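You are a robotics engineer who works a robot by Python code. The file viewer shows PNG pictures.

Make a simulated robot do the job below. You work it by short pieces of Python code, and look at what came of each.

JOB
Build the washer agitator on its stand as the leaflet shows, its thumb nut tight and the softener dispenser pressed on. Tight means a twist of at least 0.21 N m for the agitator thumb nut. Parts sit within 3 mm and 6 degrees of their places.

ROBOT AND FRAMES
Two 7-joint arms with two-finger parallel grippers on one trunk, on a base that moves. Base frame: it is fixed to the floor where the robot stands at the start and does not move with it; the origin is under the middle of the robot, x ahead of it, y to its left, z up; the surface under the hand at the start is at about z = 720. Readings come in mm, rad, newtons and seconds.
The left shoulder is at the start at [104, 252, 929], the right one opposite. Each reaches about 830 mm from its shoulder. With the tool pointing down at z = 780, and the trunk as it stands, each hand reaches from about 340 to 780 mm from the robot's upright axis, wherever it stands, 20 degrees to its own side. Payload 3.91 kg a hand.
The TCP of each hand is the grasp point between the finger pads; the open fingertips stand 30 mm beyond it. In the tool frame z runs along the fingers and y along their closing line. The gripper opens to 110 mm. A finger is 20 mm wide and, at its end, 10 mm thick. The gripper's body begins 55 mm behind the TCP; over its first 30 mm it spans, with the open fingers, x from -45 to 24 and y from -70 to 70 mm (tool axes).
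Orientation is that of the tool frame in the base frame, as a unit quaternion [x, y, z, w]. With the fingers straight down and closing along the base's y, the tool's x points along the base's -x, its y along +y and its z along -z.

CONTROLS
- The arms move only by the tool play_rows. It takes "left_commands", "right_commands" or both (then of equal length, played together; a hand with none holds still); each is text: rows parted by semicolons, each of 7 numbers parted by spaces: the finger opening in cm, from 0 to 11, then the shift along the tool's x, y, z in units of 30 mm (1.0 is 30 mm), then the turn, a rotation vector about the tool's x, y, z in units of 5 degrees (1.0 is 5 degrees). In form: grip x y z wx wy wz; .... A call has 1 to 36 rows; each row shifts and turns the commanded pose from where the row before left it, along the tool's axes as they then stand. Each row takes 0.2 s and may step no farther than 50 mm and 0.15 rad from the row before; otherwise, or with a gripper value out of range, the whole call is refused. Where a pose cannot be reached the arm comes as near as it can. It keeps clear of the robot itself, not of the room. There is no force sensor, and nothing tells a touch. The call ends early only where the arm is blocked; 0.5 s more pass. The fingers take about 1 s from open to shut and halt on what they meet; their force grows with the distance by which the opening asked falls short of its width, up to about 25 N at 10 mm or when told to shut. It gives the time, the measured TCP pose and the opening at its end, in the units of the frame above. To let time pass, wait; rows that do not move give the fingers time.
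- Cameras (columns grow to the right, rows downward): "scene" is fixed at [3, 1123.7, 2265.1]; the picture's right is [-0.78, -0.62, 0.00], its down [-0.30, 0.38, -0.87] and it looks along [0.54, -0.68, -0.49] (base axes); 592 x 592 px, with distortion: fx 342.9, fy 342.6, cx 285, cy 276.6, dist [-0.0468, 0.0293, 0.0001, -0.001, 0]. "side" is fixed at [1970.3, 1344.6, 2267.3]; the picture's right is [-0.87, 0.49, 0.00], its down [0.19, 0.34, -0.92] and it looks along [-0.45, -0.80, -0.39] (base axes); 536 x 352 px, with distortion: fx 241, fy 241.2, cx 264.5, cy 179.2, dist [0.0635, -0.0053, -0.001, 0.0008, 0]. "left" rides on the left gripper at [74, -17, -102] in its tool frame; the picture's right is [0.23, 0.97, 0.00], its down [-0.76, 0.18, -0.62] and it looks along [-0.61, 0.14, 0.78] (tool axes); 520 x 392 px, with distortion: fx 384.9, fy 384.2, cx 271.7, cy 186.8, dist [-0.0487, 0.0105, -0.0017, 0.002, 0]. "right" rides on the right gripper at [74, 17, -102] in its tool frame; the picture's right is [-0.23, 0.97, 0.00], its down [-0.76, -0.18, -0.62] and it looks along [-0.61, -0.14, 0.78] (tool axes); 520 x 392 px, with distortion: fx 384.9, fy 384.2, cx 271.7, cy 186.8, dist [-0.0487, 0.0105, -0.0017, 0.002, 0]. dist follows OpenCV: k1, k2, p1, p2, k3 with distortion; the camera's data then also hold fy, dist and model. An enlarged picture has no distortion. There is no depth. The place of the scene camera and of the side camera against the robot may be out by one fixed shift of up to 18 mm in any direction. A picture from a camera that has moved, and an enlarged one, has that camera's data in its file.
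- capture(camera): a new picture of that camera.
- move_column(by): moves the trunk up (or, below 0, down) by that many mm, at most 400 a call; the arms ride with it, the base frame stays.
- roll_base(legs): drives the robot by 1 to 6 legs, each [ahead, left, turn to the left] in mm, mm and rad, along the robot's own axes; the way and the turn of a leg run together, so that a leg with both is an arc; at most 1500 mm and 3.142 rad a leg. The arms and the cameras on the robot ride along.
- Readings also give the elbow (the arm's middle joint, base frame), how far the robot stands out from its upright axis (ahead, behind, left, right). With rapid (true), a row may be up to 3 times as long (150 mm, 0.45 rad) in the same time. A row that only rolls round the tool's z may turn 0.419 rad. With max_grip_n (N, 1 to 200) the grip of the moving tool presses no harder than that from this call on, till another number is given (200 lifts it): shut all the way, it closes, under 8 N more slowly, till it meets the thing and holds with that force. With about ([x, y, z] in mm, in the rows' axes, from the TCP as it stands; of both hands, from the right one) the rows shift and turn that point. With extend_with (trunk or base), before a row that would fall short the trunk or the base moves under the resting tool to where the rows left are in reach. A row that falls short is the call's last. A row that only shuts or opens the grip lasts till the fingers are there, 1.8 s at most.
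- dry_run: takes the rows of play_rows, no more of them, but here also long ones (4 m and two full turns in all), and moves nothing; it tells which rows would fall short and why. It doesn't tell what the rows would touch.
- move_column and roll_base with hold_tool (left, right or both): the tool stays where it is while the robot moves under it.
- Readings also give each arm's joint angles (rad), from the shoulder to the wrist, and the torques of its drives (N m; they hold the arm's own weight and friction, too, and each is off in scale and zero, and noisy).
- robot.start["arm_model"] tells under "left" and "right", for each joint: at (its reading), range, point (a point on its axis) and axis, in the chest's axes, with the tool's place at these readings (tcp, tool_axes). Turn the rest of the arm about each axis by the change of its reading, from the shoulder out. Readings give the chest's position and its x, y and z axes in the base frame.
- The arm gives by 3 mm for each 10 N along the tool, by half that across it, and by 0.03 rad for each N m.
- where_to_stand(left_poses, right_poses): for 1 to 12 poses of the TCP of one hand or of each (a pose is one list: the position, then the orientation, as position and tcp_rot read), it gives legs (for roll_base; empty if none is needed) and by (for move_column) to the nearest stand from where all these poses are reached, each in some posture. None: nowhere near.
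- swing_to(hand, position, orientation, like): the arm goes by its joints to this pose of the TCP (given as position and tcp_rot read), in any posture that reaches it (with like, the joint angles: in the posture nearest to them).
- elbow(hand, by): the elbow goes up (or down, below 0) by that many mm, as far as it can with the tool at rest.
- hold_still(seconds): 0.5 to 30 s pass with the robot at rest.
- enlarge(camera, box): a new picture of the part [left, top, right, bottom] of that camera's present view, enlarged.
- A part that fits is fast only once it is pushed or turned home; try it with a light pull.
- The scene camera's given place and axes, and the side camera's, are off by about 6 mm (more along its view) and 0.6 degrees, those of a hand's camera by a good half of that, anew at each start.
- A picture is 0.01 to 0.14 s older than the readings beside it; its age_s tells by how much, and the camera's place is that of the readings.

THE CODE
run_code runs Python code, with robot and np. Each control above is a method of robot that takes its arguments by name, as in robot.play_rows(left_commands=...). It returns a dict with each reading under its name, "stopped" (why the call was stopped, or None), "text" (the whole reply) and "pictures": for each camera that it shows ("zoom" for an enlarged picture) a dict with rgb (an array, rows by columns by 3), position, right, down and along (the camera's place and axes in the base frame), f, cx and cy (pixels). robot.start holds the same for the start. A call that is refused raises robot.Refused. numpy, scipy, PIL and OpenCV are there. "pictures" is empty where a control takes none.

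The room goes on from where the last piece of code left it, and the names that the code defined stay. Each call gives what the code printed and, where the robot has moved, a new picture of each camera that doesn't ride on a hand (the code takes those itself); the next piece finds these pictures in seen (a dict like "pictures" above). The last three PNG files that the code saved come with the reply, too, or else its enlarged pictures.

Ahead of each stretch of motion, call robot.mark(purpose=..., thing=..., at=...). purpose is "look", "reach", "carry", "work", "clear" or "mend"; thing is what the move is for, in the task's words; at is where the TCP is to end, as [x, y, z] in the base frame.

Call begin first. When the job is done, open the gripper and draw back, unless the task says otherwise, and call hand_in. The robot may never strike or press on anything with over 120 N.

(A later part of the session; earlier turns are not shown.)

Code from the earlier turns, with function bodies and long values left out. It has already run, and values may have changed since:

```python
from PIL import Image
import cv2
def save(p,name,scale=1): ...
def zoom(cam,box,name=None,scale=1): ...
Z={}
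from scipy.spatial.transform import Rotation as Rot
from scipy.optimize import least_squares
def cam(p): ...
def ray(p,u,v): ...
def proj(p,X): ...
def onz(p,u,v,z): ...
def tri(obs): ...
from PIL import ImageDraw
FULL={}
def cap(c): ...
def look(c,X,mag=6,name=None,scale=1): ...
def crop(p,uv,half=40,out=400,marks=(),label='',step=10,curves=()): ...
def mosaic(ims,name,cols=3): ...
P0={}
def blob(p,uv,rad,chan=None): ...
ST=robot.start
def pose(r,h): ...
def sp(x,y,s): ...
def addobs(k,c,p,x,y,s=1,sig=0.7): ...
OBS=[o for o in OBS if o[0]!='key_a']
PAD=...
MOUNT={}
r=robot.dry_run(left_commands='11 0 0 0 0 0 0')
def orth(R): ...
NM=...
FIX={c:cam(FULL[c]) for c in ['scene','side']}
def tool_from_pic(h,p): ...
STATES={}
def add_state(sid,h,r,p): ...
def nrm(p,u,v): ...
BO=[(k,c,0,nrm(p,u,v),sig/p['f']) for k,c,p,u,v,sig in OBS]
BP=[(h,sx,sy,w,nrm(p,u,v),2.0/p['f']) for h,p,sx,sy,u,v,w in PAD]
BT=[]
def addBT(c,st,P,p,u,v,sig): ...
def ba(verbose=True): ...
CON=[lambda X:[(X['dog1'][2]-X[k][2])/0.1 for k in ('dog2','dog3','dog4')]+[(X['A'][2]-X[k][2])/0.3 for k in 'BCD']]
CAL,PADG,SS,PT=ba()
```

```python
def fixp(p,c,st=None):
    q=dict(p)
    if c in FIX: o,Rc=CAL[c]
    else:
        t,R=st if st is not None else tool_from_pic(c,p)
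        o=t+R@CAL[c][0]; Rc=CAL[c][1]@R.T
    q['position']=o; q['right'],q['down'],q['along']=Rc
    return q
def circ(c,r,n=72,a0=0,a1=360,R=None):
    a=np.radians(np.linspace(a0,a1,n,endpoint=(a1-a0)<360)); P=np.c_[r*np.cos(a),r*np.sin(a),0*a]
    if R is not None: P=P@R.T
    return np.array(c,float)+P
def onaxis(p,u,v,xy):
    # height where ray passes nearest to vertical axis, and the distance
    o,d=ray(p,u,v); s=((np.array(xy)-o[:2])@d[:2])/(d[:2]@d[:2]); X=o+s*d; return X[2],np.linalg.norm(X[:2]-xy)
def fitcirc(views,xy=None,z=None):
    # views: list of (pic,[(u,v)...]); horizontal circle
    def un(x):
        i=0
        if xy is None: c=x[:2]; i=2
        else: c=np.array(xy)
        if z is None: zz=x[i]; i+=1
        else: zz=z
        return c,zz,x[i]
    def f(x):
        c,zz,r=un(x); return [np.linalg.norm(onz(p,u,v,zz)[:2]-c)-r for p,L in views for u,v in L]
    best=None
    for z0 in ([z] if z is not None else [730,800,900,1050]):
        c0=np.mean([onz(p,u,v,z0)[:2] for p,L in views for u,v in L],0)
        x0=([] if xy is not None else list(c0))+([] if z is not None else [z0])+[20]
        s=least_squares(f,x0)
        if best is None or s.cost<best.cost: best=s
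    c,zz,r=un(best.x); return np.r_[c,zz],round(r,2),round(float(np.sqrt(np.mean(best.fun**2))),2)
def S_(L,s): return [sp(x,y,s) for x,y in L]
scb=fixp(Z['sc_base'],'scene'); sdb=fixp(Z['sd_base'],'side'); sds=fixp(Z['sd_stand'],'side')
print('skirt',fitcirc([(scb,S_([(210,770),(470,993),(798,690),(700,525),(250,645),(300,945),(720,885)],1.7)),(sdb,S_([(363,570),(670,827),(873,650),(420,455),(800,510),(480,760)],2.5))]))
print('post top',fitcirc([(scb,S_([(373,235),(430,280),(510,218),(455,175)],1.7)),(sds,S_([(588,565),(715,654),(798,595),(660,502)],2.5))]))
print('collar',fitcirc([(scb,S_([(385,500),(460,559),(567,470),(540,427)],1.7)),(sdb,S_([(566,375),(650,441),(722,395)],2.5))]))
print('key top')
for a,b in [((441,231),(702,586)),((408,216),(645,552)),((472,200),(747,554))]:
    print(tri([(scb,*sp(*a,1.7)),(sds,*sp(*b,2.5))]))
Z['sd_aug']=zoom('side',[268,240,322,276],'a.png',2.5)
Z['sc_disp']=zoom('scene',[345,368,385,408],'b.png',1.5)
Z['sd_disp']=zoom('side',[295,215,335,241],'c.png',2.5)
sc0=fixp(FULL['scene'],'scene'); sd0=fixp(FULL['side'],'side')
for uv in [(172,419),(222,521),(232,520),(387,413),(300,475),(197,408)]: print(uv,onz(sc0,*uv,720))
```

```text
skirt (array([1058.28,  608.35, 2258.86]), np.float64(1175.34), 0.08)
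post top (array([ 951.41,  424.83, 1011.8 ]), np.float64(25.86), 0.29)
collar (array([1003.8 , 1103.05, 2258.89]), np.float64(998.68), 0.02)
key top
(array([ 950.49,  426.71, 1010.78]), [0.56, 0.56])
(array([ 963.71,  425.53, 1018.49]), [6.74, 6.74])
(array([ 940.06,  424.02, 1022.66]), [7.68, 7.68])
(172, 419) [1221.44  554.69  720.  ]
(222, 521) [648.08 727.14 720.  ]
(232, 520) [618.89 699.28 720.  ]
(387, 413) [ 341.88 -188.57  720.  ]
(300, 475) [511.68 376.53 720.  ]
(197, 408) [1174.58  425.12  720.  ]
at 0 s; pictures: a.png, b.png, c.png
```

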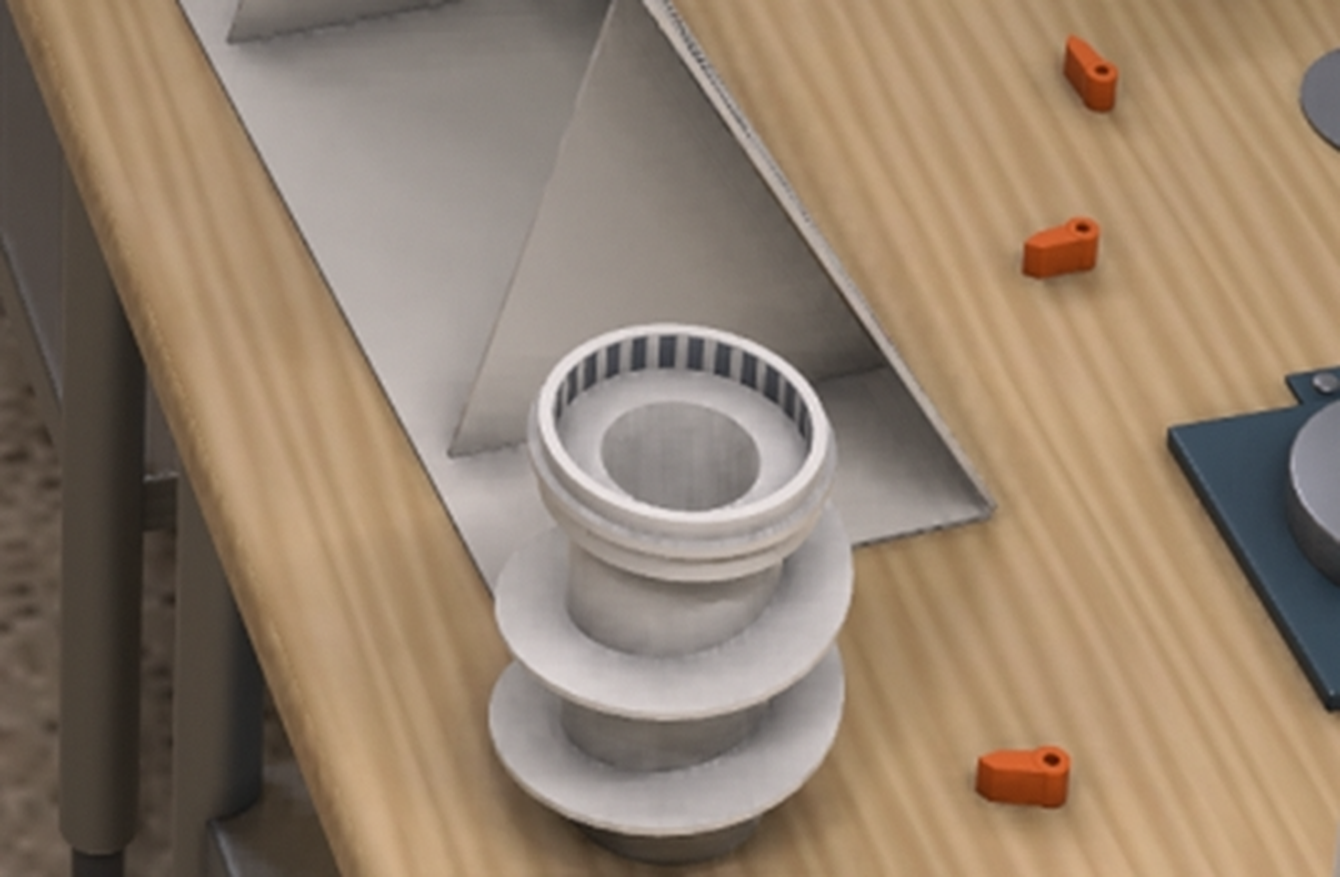

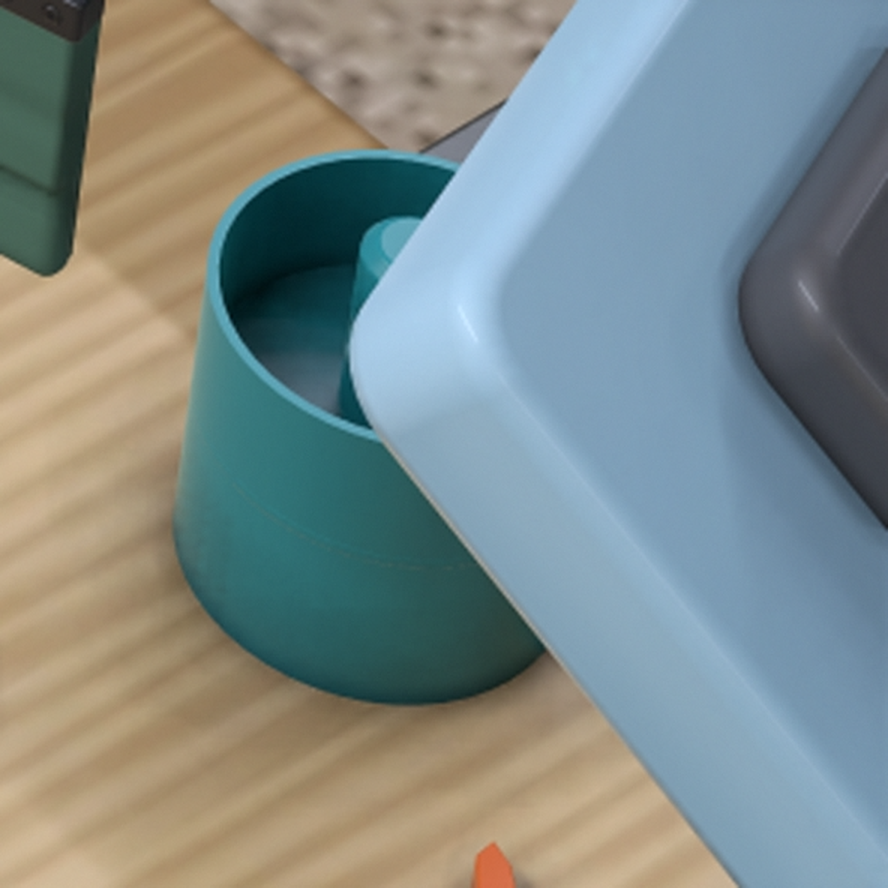

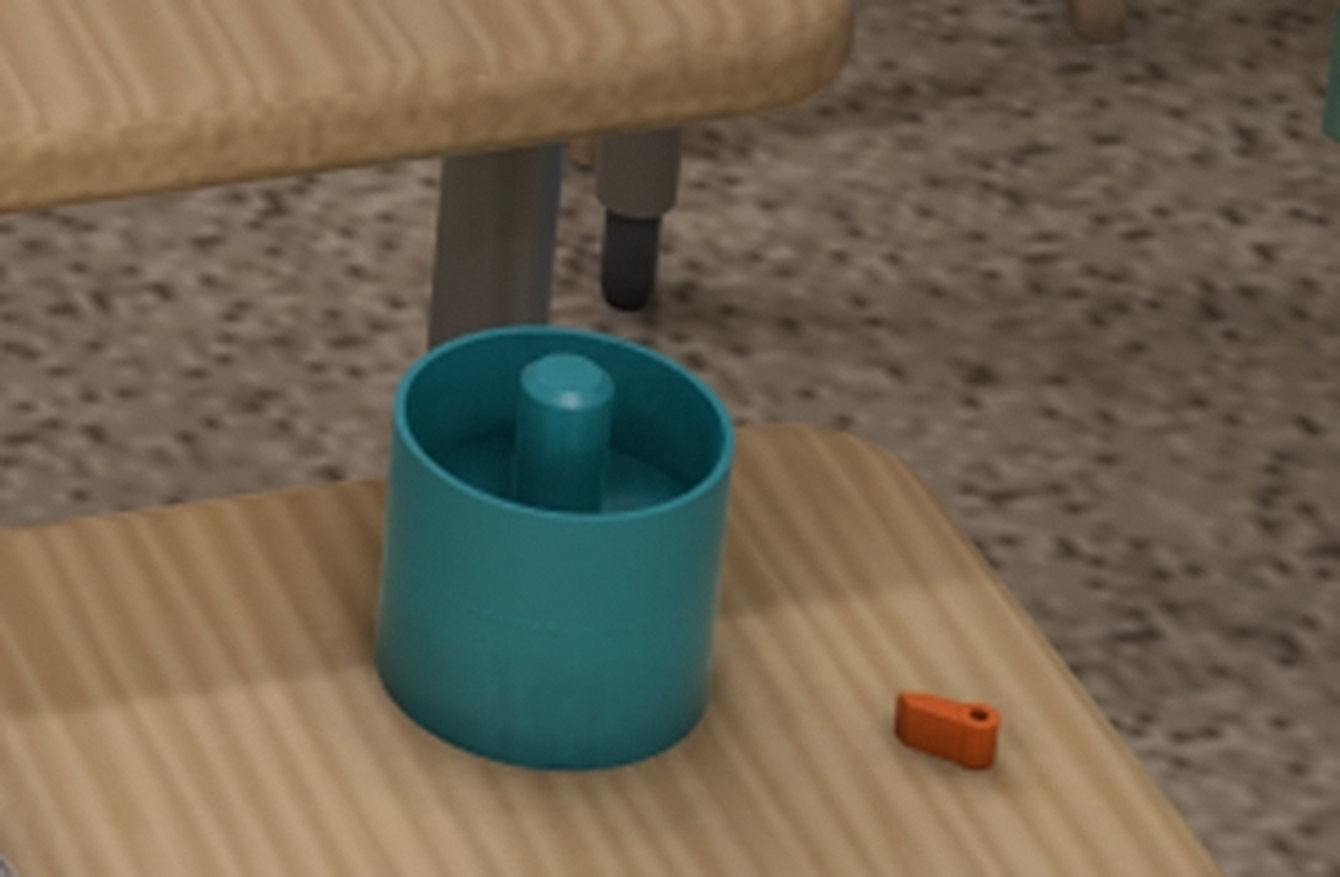

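```python
def fitcirc(views,xy=None,z=None,zr=(700,1400)):
    def un(x):
        i=0
        if xy is None: c=x[:2]; i=2
        else: c=np.array(xy)
        if z is None: zz=x[i]; i+=1
        else: zz=z
        return c,zz,x[i]
    def f(x):
        c,zz,r=un(x); out=[]
        for p,L in views:
            for u,v in L:
                X=onz(p,u,v,zz); out.append((np.linalg.norm(X[:2]-c)-r)*(1 if z is not None else abs(p['position'][2]-800)/abs(p['position'][2]-zz)))
        return out
    best=None
    for z0 in ([z] if z is not None else np.linspace(zr[0]+5,zr[1]-5,5)):
        c0=np.mean([onz(p,u,v,z0)[:2] for p,L in views for u,v in L],0)
        x0=([] if xy is not None else list(c0))+([] if z is not None else [z0])+[20]
        lo=([] if xy is not None else [-3000,-3000])+([] if z is not None else [zr[0]])+[0]
        hi=([] if xy is not None else [3000,3000])+([] if z is not None else [zr[1]])+[200]
        s=least_squares(f,x0,bounds=(lo,hi))
        if best is None or s.cost<best.cost: best=s
    c,zz,r=un(best.x); return np.r_[c,zz],float(round(r,2)),round(float(np.sqrt(np.mean(best.fun**2))),2)
print('skirt',fitcirc([(scb,S_([(210,770),(470,993),(798,690),(700,525),(250,645),(300,945),(720,885)],1.7)),(sdb,S_([(363,570),(670,827),(873,650),(420,455),(800,510),(480,760)],2.5))]))
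print('collar',fitcirc([(scb,S_([(385,500),(460,559),(567,470),(540,427)],1.7)),(sdb,S_([(566,375),(650,441),(722,395)],2.5))]))
print('collar base',fitcirc([(scb,S_([(445,732),(490,737),(565,705)],1.7)),(sdb,S_([(582,588),(635,606),(682,595)],2.5))]))
for z in (1016,1018,1020):
    print(z,[onz(scb,*sp(*a,1.7),z)[:2] for a in [(441,231),(408,216),(472,200)]],[onz(sds,*sp(*a,2.5),z)[:2] for a in [(702,586),(645,552),(747,554)]])
sca=fixp(Z['sc_aug'],'scene'); sda=fixp(Z['sd_aug'],'side')
print('aug rim out',fitcirc([(sca,S_([(283,322),(470,186),(642,312),(455,448)],1.6)),(sda,S_([(537,412),(670,324),(830,435),(700,523)],2.5))]))
print('aug rim in',fitcirc([(sca,S_([(300,322),(470,199),(625,312),(455,432)],1.6)),(sda,S_([(554,412),(670,335),(813,435),(700,511)],2.5))]))
print('aug bore',fitcirc([(sca,S_([(364,360),(470,283),(565,352),(458,428)],1.6)),(sda,S_([(601,452),(675,400),(761,460),(640,502)],2.5))]))
AX=fitcirc([(sca,S_([(283,322),(470,186),(642,312),(455,448)],1.6)),(sda,S_([(537,412),(670,324),(830,435),(700,523)],2.5))])[0][:2]
print('aug bead',fitcirc([(sca,S_([(271,360),(658,335),(455,492)],1.6)),(sda,S_([(528,435),(836,465),(700,560)],2.5))],xy=AX))
print('aug bead low',fitcirc([(sca,S_([(455,518),(340,478),(600,463)],1.6)),(sda,S_([(700,582),(590,550),(790,555)],2.5))],xy=AX))
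print('aug bottom',fitcirc([(sca,S_([(480,844),(380,812),(590,790)],1.6)),(sda,S_([(675,864),(600,840),(745,838)],2.5))],xy=AX))
print('flight r',[onaxis(sca,*sp(*a,1.6),AX) for a in [(250,520),(689,420),(259,660),(693,585)]])
scd=fixp(Z['sc_disp'],'scene'); sdd=fixp(Z['sd_disp'],'side')
o=fitcirc([(scd,S_([(207,275),(370,149),(270,385),(370,441)],1.5)),(sdd,S_([(394,408),(540,325),(735,440),(590,520)],2.5))]); print('disp top',o); DX=o[0][:2]
print('disp bottom',fitcirc([(scd,S_([(174,530),(420,705),(250,645),(530,665)],1.5)),(sdd,S_([(376,655),(565,770),(708,695)],2.5))]))
print('disp seam',fitcirc([(scd,S_([(400,568),(300,533)],1.5)),(sdd,S_([(560,632),(470,610),(660,628)],2.5))],xy=DX))
print('disp knob',onaxis(sdd,*sp(567,373,2.5),DX),onaxis(sdd,*sp(521,382,2.5),DX))
lc=fixp(Z['l_cam'],'left',SS[0,'left']); CX=PT['cam'][:2]
print('cam hub',fitcirc([(lc,S_([(357,535),(517,414),(678,530),(517,648)],2))],z=PT['cam'][2]))
print('cam hole',fitcirc([(lc,S_([(474,535),(517,503),(560,533),(517,566)],2))],z=PT['cam'][2]))
print('cam disc',fitcirc([(lc,S_([(131,420),(513,127),(895,410),(513,699)],2))],xy=CX,zr=(700,760)))
print('cam disc low',fitcirc([(lc,S_([(513,92),(300,155),(750,165)],2))],xy=CX,zr=(700,760)))
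```

```text
skirt (array([950.71, 425.08, 723.29]), 119.39, 0.9)
collar (array([951.04, 424.95, 868.27]), 35.51, 0.35)
collar base (array([950.71, 425.16, 767.77]), 39.23, 0.28)
1016 [array([946.82, 429.02]), array([962.15, 431.81]), array([948.94, 411.33])] [array([954.97, 431.25]), array([959.36, 415.31]), array([937.37, 428.6 ])]
1018 [array([945.3 , 430.15]), array([960.61, 432.93]), array([947.42, 412.49])] [array([956.6 , 432.73]), array([960.99, 416.8 ]), array([939.03, 430.08])]
1020 [array([943.79, 431.28]), array([959.07, 434.06]), array([945.91, 413.65])] [array([958.24, 434.2 ]), array([962.62, 418.3 ]), array([940.7 , 431.56])]
aug rim out (array([975.01, 102.79, 878.24]), 48.18, 0.44)
aug rim in (array([975.1 , 102.81, 878.39]), 42.92, 0.41)
aug bore (array([975.05, 102.63, 863.51]), 26.82, 0.33)
aug bead (array([975.01, 102.79, 865.93]), 51.54, 0.35)
aug bead low (array([975.01, 102.79, 850.93]), 45.58, 0.73)
aug bottom (array([975.01, 102.79, 719.47]), 36.26, 0.68)
flight r [(np.float64(810.8418455620158), np.float64(59.44311945322169)), (np.float64(837.3126972438372), np.float64(59.79014810161663)), (np.float64(758.0760753230547), np.float64(59.381417385006515)), (np.float64(775.6976804825215), np.float64(59.92726481460829))]
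disp top (array([ 516.54, -232.35,  810.31]), 51.55, 0.23)
disp bottom (array([ 516.41, -232.58,  718.53]), 50.95, 0.57)
disp seam (array([ 516.54, -232.35,  770.55]), 53.68, 1.06)
disp knob (np.float64(827.6239072996843), np.float64(0.38724177612359595)) (np.float64(822.3247647884039), np.float64(13.862361502123589))
cam hub (array([681.05, 509.08, 742.09]), 16.91, 0.0)
cam hole (array([681.22, 509.07, 742.09]), 4.55, 0.01)
cam disc (array([681.03, 508.98, 725.55]), 41.4, 0.1)
cam disc low (array([681.03, 508.98, 713.4 ]), 36.51, 0.15)
at 0 s; pictures: none, as the robot has not moved
```

```python
def Rdown(yaw):  # yaw deg: 0 = start orientation (camera on the -x side)
    return (Rot.from_euler('z',yaw,degrees=True)*Rot.from_quat([0,1,0,0]))
def PZ(x,y,z,yaw=0): return [float(x),float(y),float(z)]+[float(a) for a in Rdown(yaw).as_quat()]
def wts(**k):
    try:
        r=robot.where_to_stand(**k); print(r['text'])
    except robot.Refused as e: print('refused',e)
wts(left_poses=[PZ(951,425,1011),PZ(951,425,1100),PZ(666,145,1100,-25),PZ(666,145,1040,-25)])
wts(left_poses=[PZ(975,103,898),PZ(666,145,1280),PZ(666,145,1070)])
wts(right_poses=[PZ(975,103,898),PZ(666,145,1280),PZ(666,145,1070)])
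wts(left_poses=[PZ(951,425,1011),PZ(666,145,1100,-25),PZ(975,103,898),PZ(666,145,1280),PZ(681,509,758),PZ(862,172,757),PZ(675,321,752)])
wts(left_poses=[PZ(951,425,1011),PZ(666,145,1100,-25),PZ(681,509,758),PZ(862,172,757),PZ(675,321,752)],right_poses=[PZ(975,103,898),PZ(666,145,1280),PZ(673,-38,757),PZ(431,-131,757),PZ(516,-232,830)])
mosaic([crop(scb,sp(440,200,1.7),45,600,[],'scene'),crop(sds,sp(697,540,2.5),45,600,[],'side'),crop(P0['stand','scene'],sp(623,530,2),30,600,[],'scene'),crop(sds,sp(682,270,2.5),40,600,[],'side')],'a.png',2)
zoom('side',[310,210,420,330],'b.png',2.5)
zoom('scene',[330,420,540,592],'c.png',1.7)
```

```text
legs: [[375.0, 150.0, 0.0]]
by: 200.0
legs: [[300.0, 75.0, 0.0], [0.0, 0.0, -0.524]]
by: 100.0
legs: [[375.0, 375.0, 0.0]]
by: 100.0
legs: [[300.0, 75.0, 0.0], [0.0, 0.0, -0.524]]
by: 200.0
legs: None
by: None
at 0 s; pictures: scene, side, a.png, b.png, c.png
```

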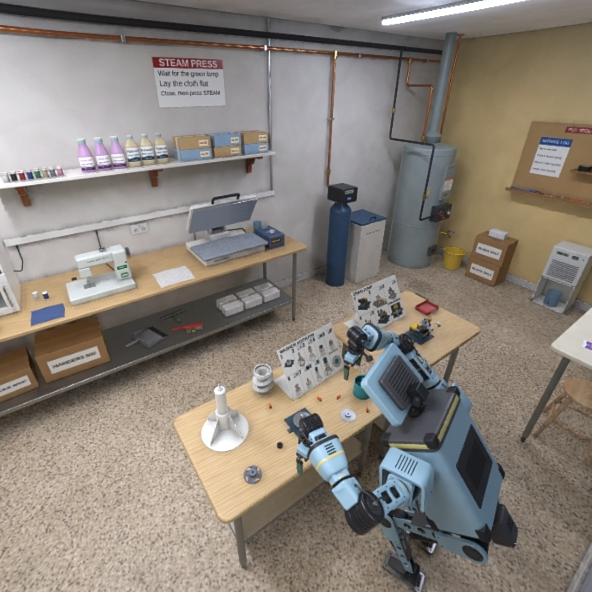

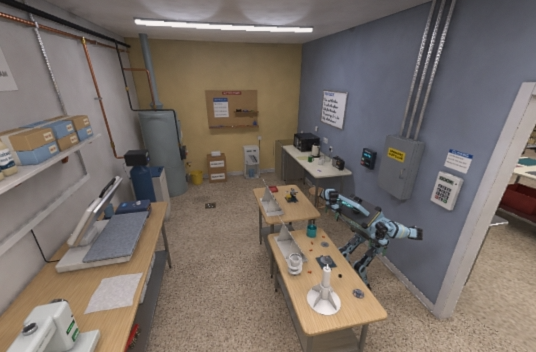

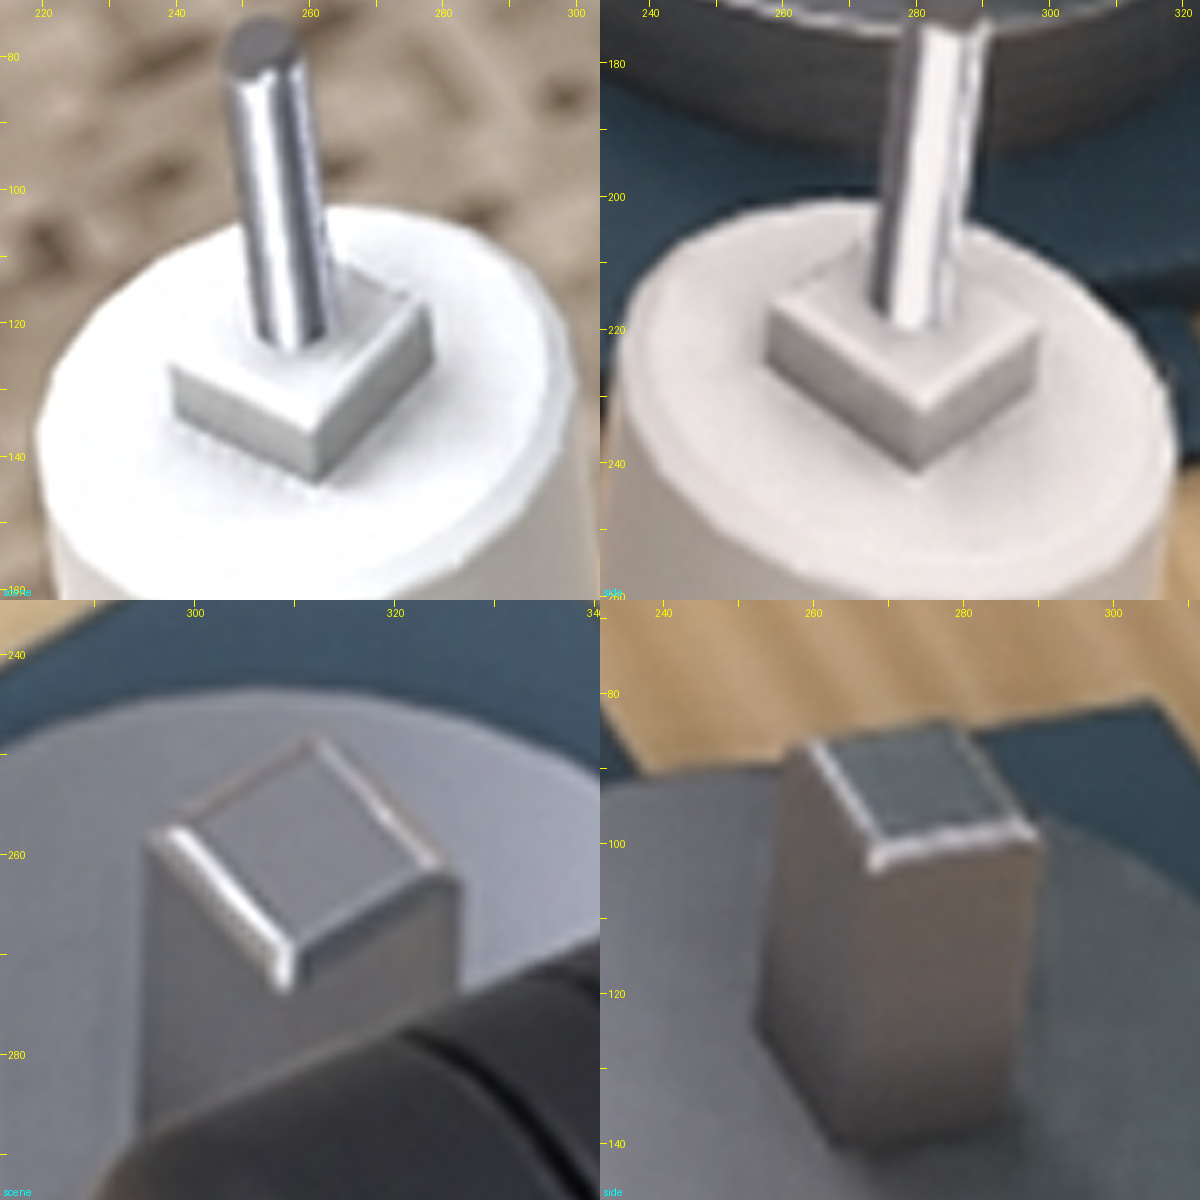

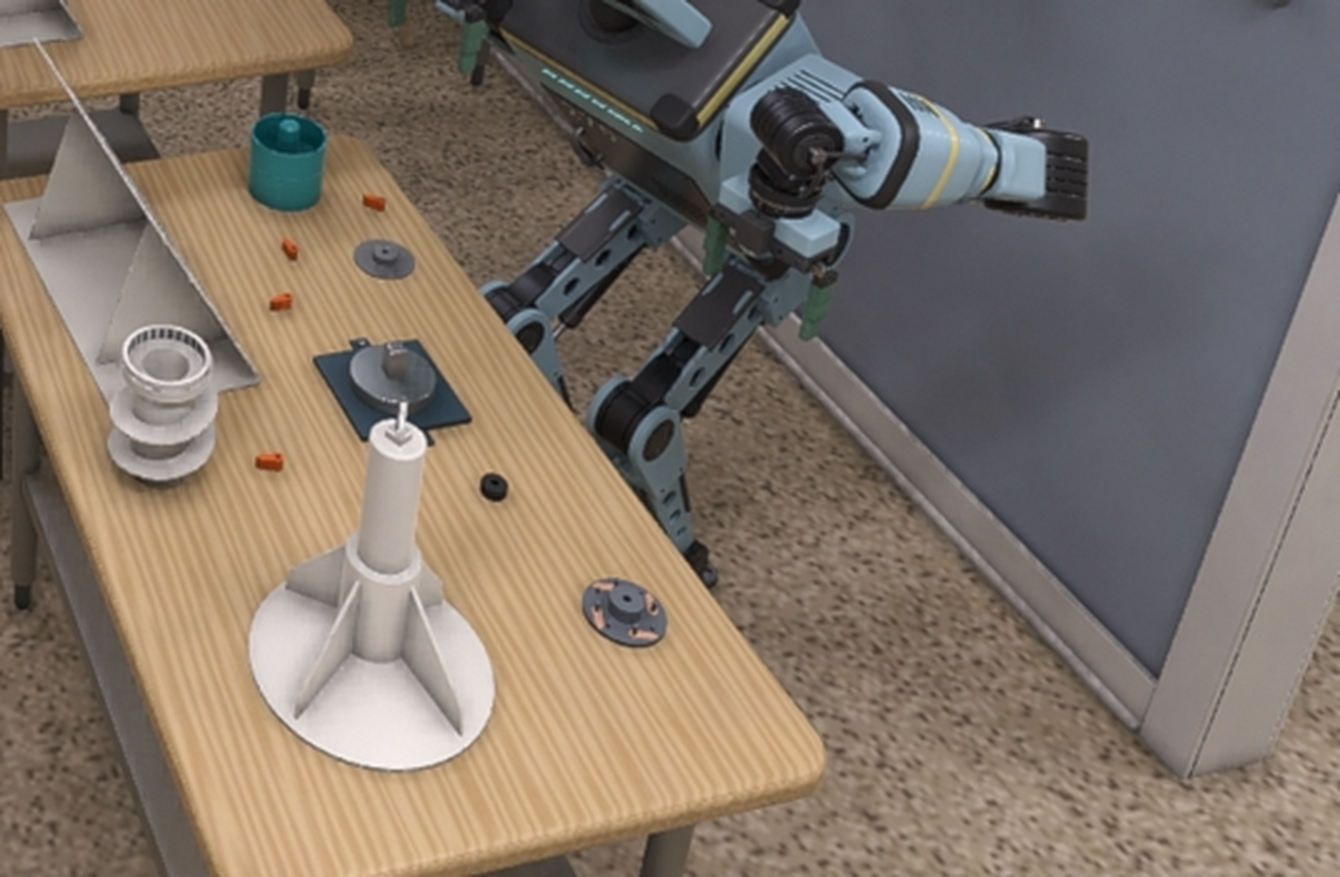

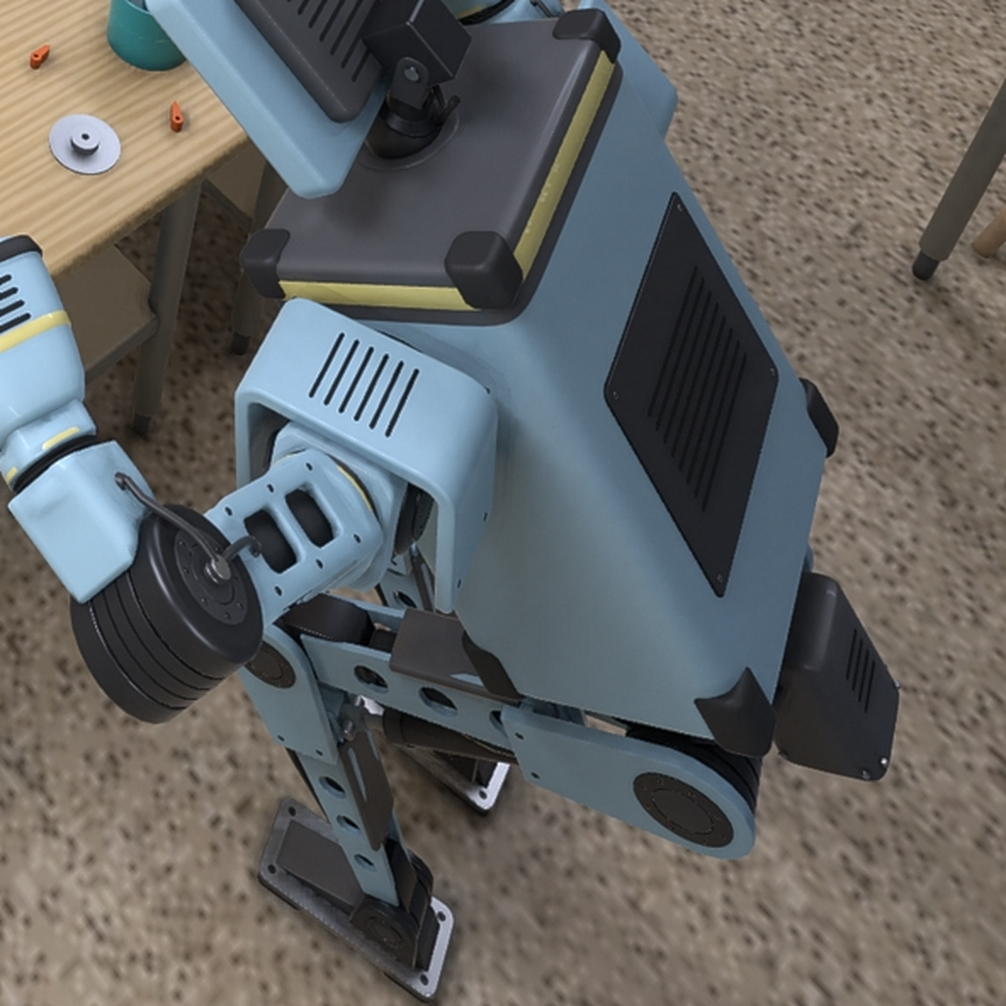

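```python
pa=fixp(zoom('side',[310,210,420,330]),'side'); pb=fixp(zoom('scene',[330,420,540,592]),'scene')
T=lambda a,b: tri([(pa,*sp(*a,2.5)),(pb,*sp(*b,1.7))])
print('knee L outer',T((658,437),(268,662)))
print('ankle L',T((703,562),(392,935)))
def ony(p,u,v,y):
    o,d=ray(p,u,v); return o+d*(y-o[1])/d[1]
for y in (180,200,220): print('hip',ony(pb,*sp(672,802,1.7),y),'knee',ony(pb,*sp(268,662,1.7),y))
print('toe',onz(pb,*sp(262,875,1.7),20),onz(pb,*sp(290,798,1.7),20),'heel',onz(pb,*sp(425,1000,1.7),5))
TU=np.array([np.cos(np.radians(-16.9)),np.sin(np.radians(-16.9)),0]); TV=np.array([-TU[1],TU[0],0])
uv_=lambda X:np.array([X@TU,X@TV,X[2]])
print('leg foot right',uv_(onz(pb,*sp(141,432,1.7),0)))
pc=fixp(zoom('scene',[200,440,400,592],'a.png',1.7),'scene')
pd=fixp(zoom('side',[255,215,400,352],'b.png',2.5),'side')
```

```text
knee L outer (array([145.19, 158.56, 415.11]), [0.95, 0.95])
ankle L (array([-40.79, 147.54,  76.88]), [2.66, 2.66])
hip [-178.73  180.    662.01] knee [142.16 180.   453.77]
hip [-174.83  200.    695.58] knee [139.31 200.   491.72]
hip [-170.93  220.    729.14] knee [136.46 220.   529.67]
toe [ 92.01 157.09  20.  ] [96.5 68.7 20. ] heel [-89.65 144.33   5.  ]
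leg foot right [481.02 -84.7    0.  ]
at 0 s; pictures: a.png, b.png
```

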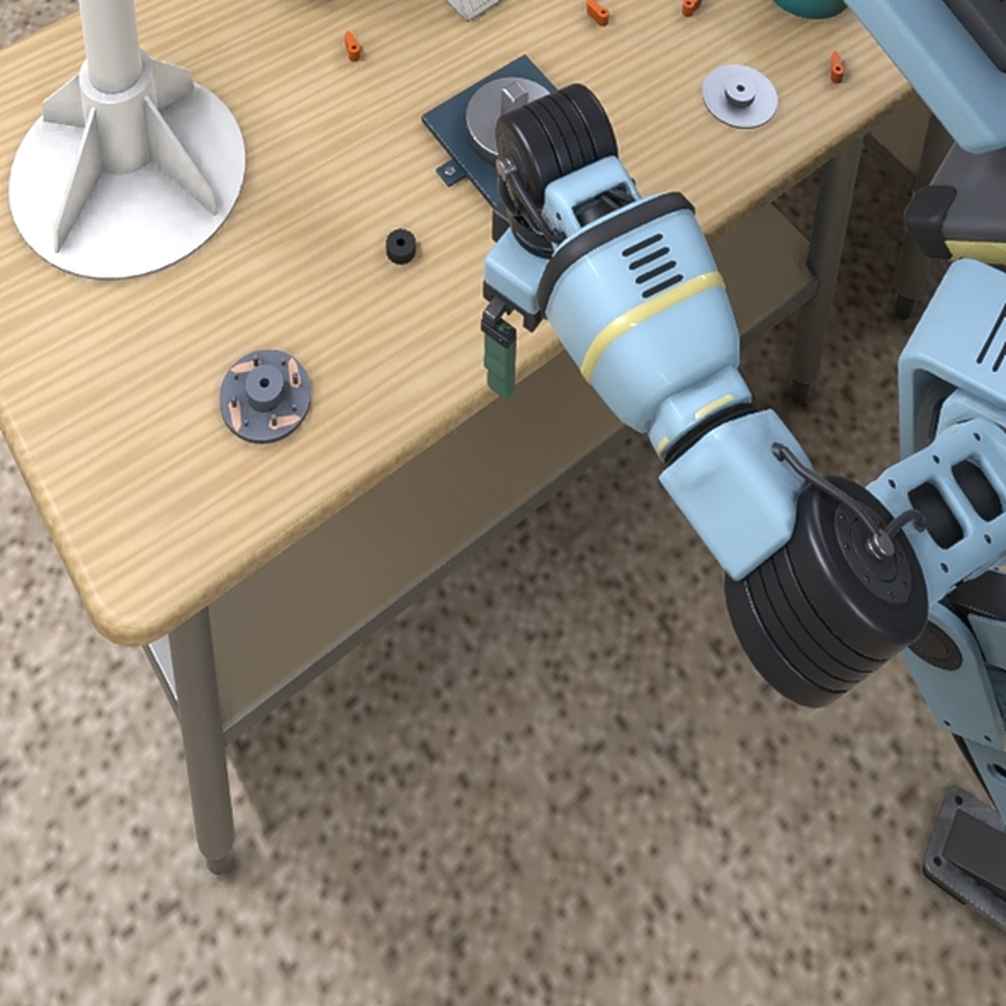

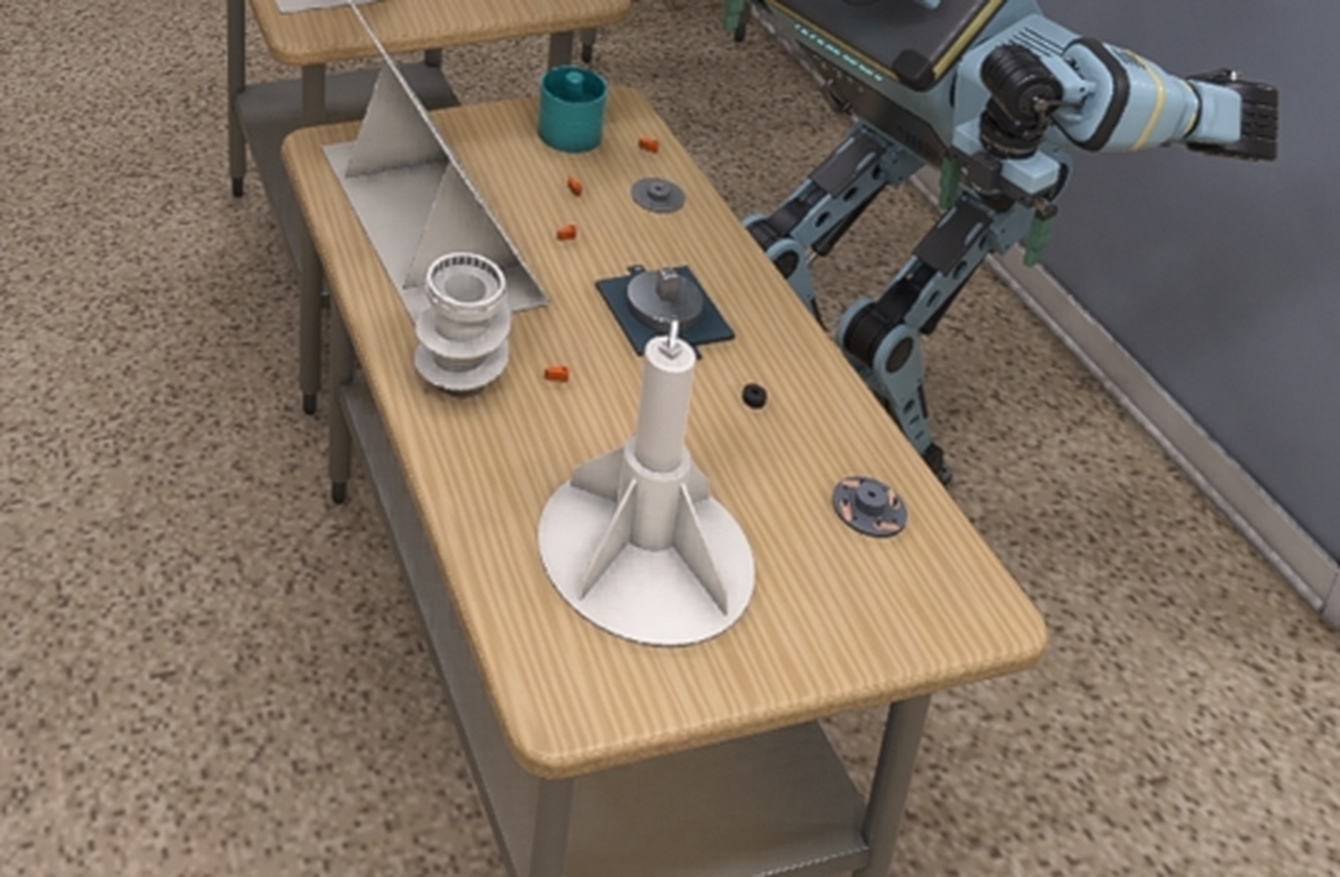

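```python
def onu(p,u,v,U):
    o,d=ray(p,u,v); return uv_(o+d*(U-o@TU)/(d@TU))
print('left leg foot',uv_(onz(pc,*sp(219,868,1.7),0)),'right',uv_(onz(pc,*sp(797,400,1.7),0)))
for U in (440,460,480): print('shelf edge',onu(pc,*sp(400,605,1.7),U),onu(pc,*sp(818,283,1.7),U))
print('table edge',[uv_(onz(pc,*sp(*a,1.7),720)) for a in [(200,590),(400,448),(880,112)]])
print('shelf corner',uv_(tri([(pc,*sp(225,728,1.7)),(pd,*sp(868,848,2.5))])[0]))
pl=fixp(zoom('scene',[270,315,350,405]),'scene')
print('leaflet',uv_(tri([(pl,190,560),(pd,*sp(547,302,2.5))])[0]),uv_(onz(pl,60,432,721)),uv_(onz(pl,516,352,721)))
for V in (285,295): 
    o,d=ray(pl,80,234); print('top corner',uv_(o+d*(V-o@TV)/(d@TV)))
for k in PT: print(k,uv_(PT[k]))
```

```text
left leg foot [479.67 793.65   0.  ] right [483.1  -81.63   0.  ]
shelf edge [440.   583.28 350.92] [440.   -18.45 359.09]
shelf edge [460.   570.15 300.91] [460.   -47.36 309.29]
shelf edge [480.   557.02 250.9 ] [480.   -76.27 259.49]
table edge [array([396.02, 809.56, 720.  ]), array([396.59, 609.72, 720.  ]), array([394.21,  -6.19, 720.  ])]
shelf corner [486.55 772.01 244.45]
leaflet [742.11 279.7  719.67] [926.01 292.95 721.  ] [ 762.57 -119.96  721.  ]
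top corner [900.34 285.   971.35]
top corner [885.03 295.   987.46]
A [526.13 262.85 727.54]
B [525.93 400.71 727.66]
C [664.26 263.3  727.59]
D [663.77 401.65 727.38]
S1 [595.26 249.91 725.07]
S2 [594.36 413.87 726.11]
cam [503.65 684.98 742.09]
cap [493.73 102.8  733.01]
dog1 [774.3  415.28 735.1 ]
dog2 [655.02 159.04 735.1 ]
dog3 [610.    71.26 735.1 ]
dog4 [450.65  -0.43 735.1 ]
nut [552.71 503.09 733.3 ]
shaft [595.16 331.84 787.24]
stud0 [ 786.89  683.07 1060.79]
v1 [738.66 783.34 727.75]
v2 [885.7  732.02 728.35]
v3 [684.82 636.29 728.12]
v4 [833.5  581.89 726.14]
at 0 s; pictures: 074_zoom.png
```

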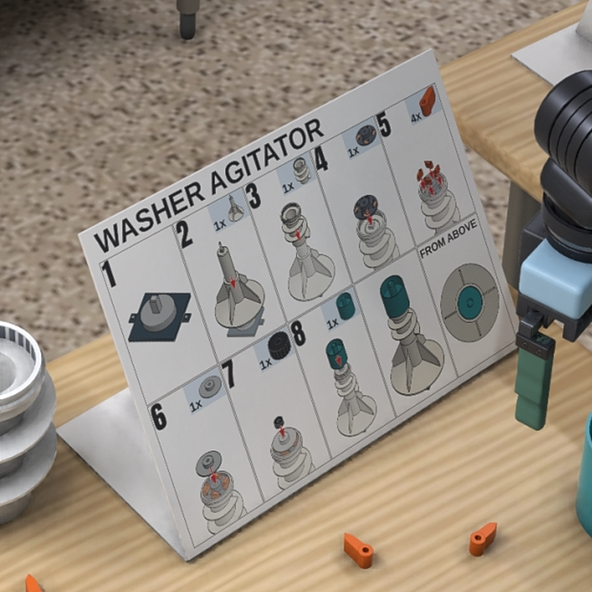

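```python
robot.mark(purpose='reach',thing='agitator base',at=[951,425,1012])
r=robot.move_column(by=200); print(r['text']); LAST=r
```

```text
clock: 3.0
left_position: [436.4, 431.8, 1193.4]
left_tcp_rot: [-0.001, 1.0, 0.0, 0.0]
left_gripper_width: 110.0
left_joint angles: [0.243, 2.22, 0.508, 1.616, 2.211, -1.709, 0.34]
left_joint torques: [12.89, 9.15, 5.29, -2.28, -0.03, 0.15, -0.1]
left_elbow: [144.9, 508.9, 1321.4]
right_position: [499.1, -14.6, 1293.9]
right_tcp_rot: [0.0, 1.0, 0.001, -0.003]
right_gripper_width: 110.0
right_joint angles: [2.761, -0.007, -1.592, 0.813, -1.0, 2.018, -2.194]
right_joint torques: [15.99, 2.34, 3.58, -2.69, -0.09, -0.02, 0.05]
right_elbow: [320.9, -219.6, 1337.7]
trunk travel left (down, up): [-389.0, 125.0]
robot x, y, heading: [-1.9, -0.9, 0.005]
stands out: [552.0, 295.0, 586.0, 307.0]
chest position: [48.7, 0.4, 1133.1]
chest axes: [[0.8835, -0.0001, -0.4685], [0.0, 1.0, -0.0001], [0.4685, 0.0001, 0.8835]]
at 3 s; pictures: scene, side
```

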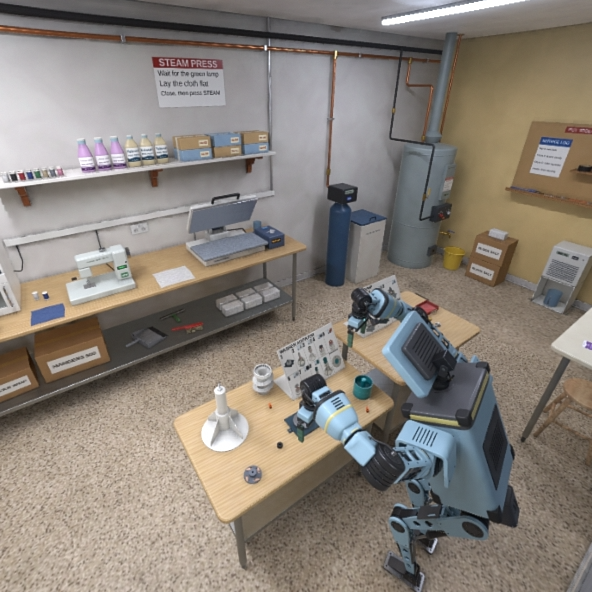

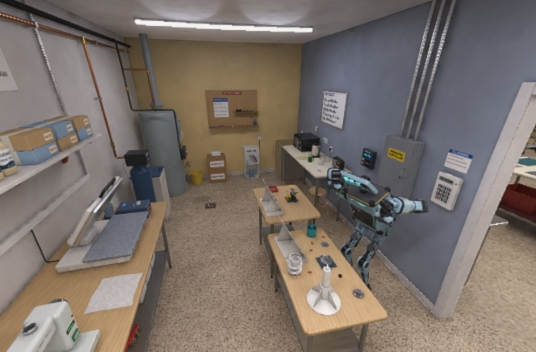

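```python
for c in ['scene','side','left','right']: cap(c)
for h in ['left','right']: add_state(1,h,LAST,FULL[h])
def view(c,scale=1.5,pts=None,st=None):
    p=fixp(FULL[c],c,st); im=Image.fromarray(FULL[c]['rgb'].astype(np.uint8)); im=im.resize((int(im.width*scale),int(im.height*scale)),Image.LANCZOS); d=ImageDraw.Draw(im)
    for k,X in (pts or {}).items():
        if (np.array(X)-p['position'])@p['along']<20: continue
        x,y=(proj(p,X)[0]+0.5)*scale-0.5; d.line([x-3,y,x+3,y],fill=(0,255,0)); d.line([x,y-3,x,y+3],fill=(0,255,0)); d.text((x+4,y+2),k,fill=(0,255,0))
    return im
mosaic([view('left',1.5,PT),view('right',1.5,PT)],'a.png',2)
pa=fixp(zoom('side',[320,160,440,290],'b.png',2.5),'side'); pb=fixp(zoom('scene',[330,290,560,592],'c.png',1.7),'scene')
```

```text
at 3 s; pictures: a.png, b.png, c.png
```

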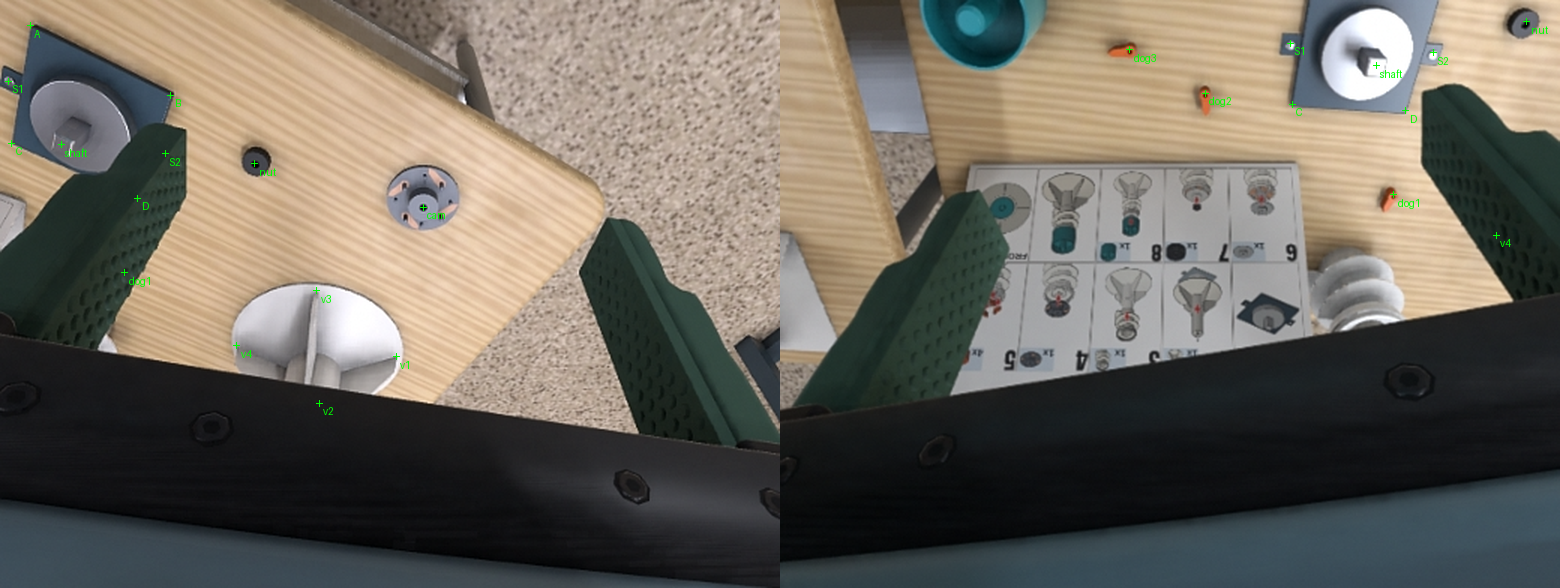

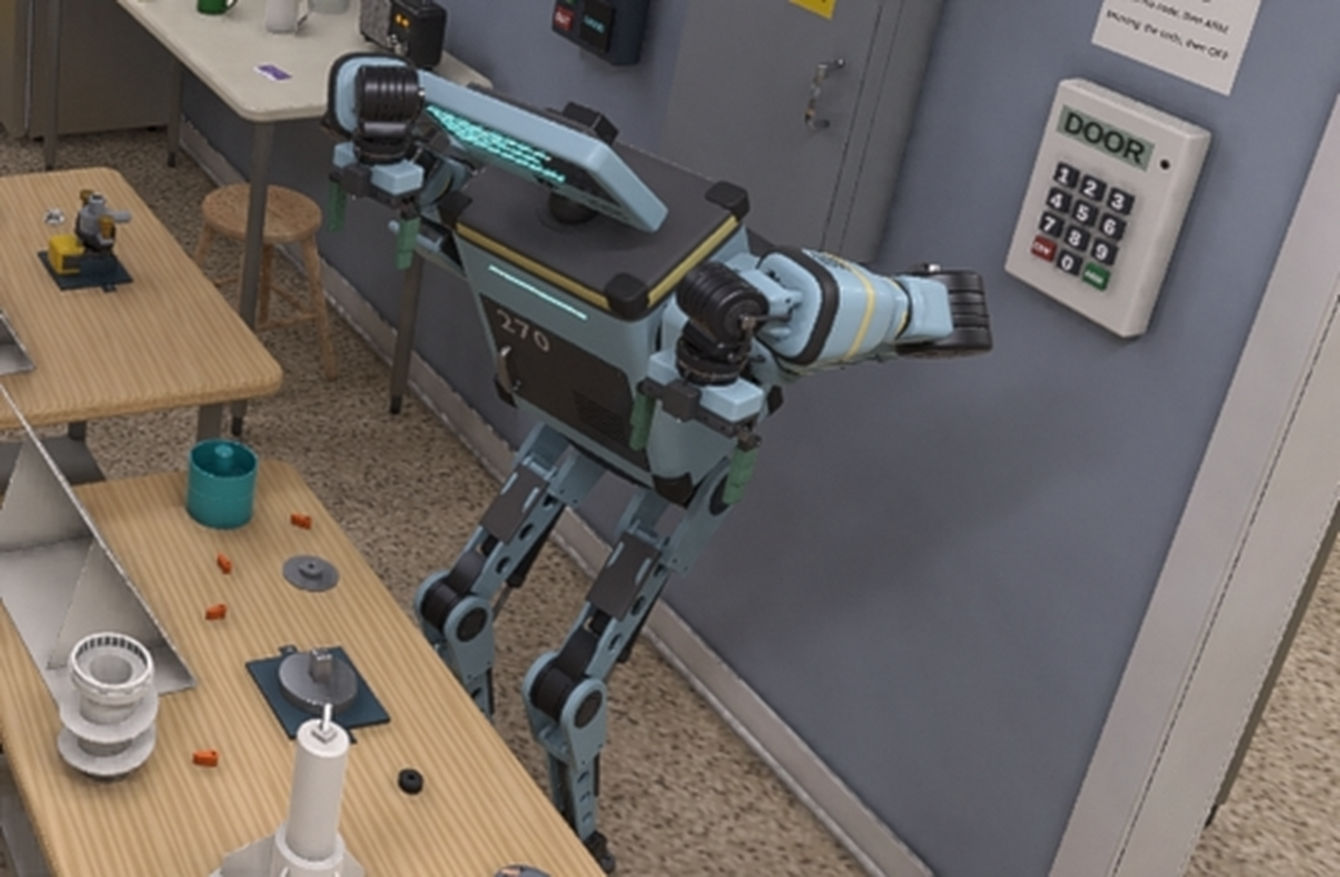

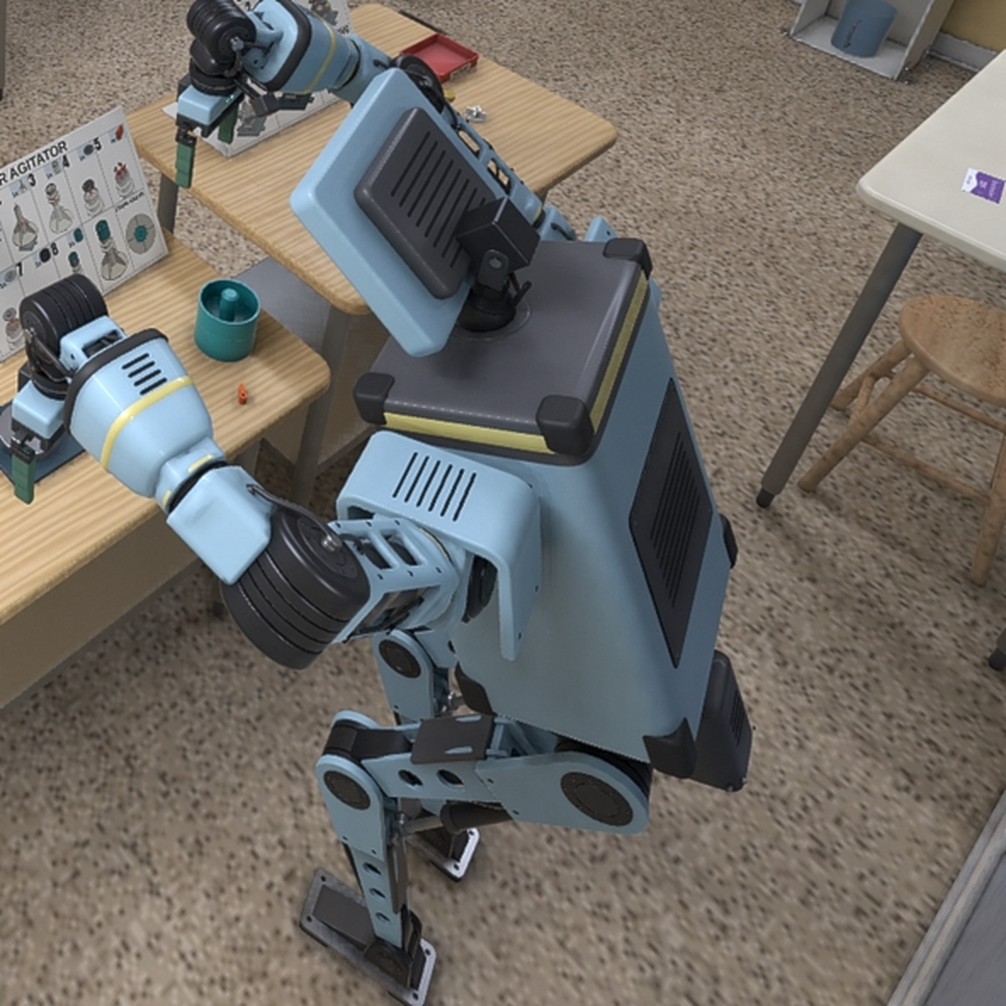

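```python
T=lambda a,b: tri([(pa,*sp(*a,2.5)),(pb,*sp(*b,1.7))])
print('head top L',T((600,148),(295,200)),'head low L',T((660,222),(425,352)),'chest top front L',T((628,290),(370,390)),'knee',T((588,705),(347,788)),'belly L',T((675,495),(470,695)))
HR={'nut':4.4,'cam':4.55,'cap':4.5,'dog1':2.8,'dog2':2.8,'dog3':2.8,'dog4':2.8}
def lookX(c,X,mag=6,st=None):
    pf=fixp(FULL[c],c,st); H,W=pf['rgb'].shape[:2]; u,v=proj(pf,X)[0]
    w,h=W/mag,H/mag; l=min(max(u-w/2,0),W-w); t=min(max(v-h/2,0),H-h)
    return fixp(zoom(c,[l,t,l+w,t+h]),c,st)
def seehole(sid,c,k,X=None,rad=None,add=True):
    X=PT[k] if X is None else X
    p=lookX(c,X,6,STATES.get((sid,c))); uv0=proj(p,X)[0]; d=(X-p['position'])@p['along']; rp=(rad or HR[k])*p['f']/d
    uv=blob(p,uv0,rp*1.6,0 if 'dog' in k else None)
    if add: BO.append((k,c,sid,nrm(p,*uv),0.5/p['f']))
    return crop(p,uv,int(max(14,rp*3)),200,[uv],f'{k} {c} {uv-uv0}')
ims=[seehole(1,'left','nut'),seehole(1,'left','cam')]+[seehole(1,'right',k) for k in ('dog1','dog2','dog3','nut')]
mosaic(ims,'a.png',6)
P1={}
P1['l']=lookX('left',PT['shaft']+[0,0,-30],4,STATES[1,'left']); P1['r']=lookX('right',PT['shaft']+[0,0,-30],4,STATES[1,'right'])
save(P1['l'],'b.png',2.5); save(P1['r'],'c.png',2.5)
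```

```text
head top L (array([ 312.17,  164.04, 1429.01]), [5.66, 5.66]) head low L (array([ 147.95,  150.65, 1286.63]), [0.06, 0.06]) chest top front L (array([ 191.81,  154.45, 1198.03]), [0.79, 0.79]) knee (array([ 90.76, 156.84, 449.41]), [0.95, 0.95]) belly L (array([ -4.86, 160.34, 805.81]), [0.28, 0.28])
at 3 s; pictures: a.png, b.png, c.png
```

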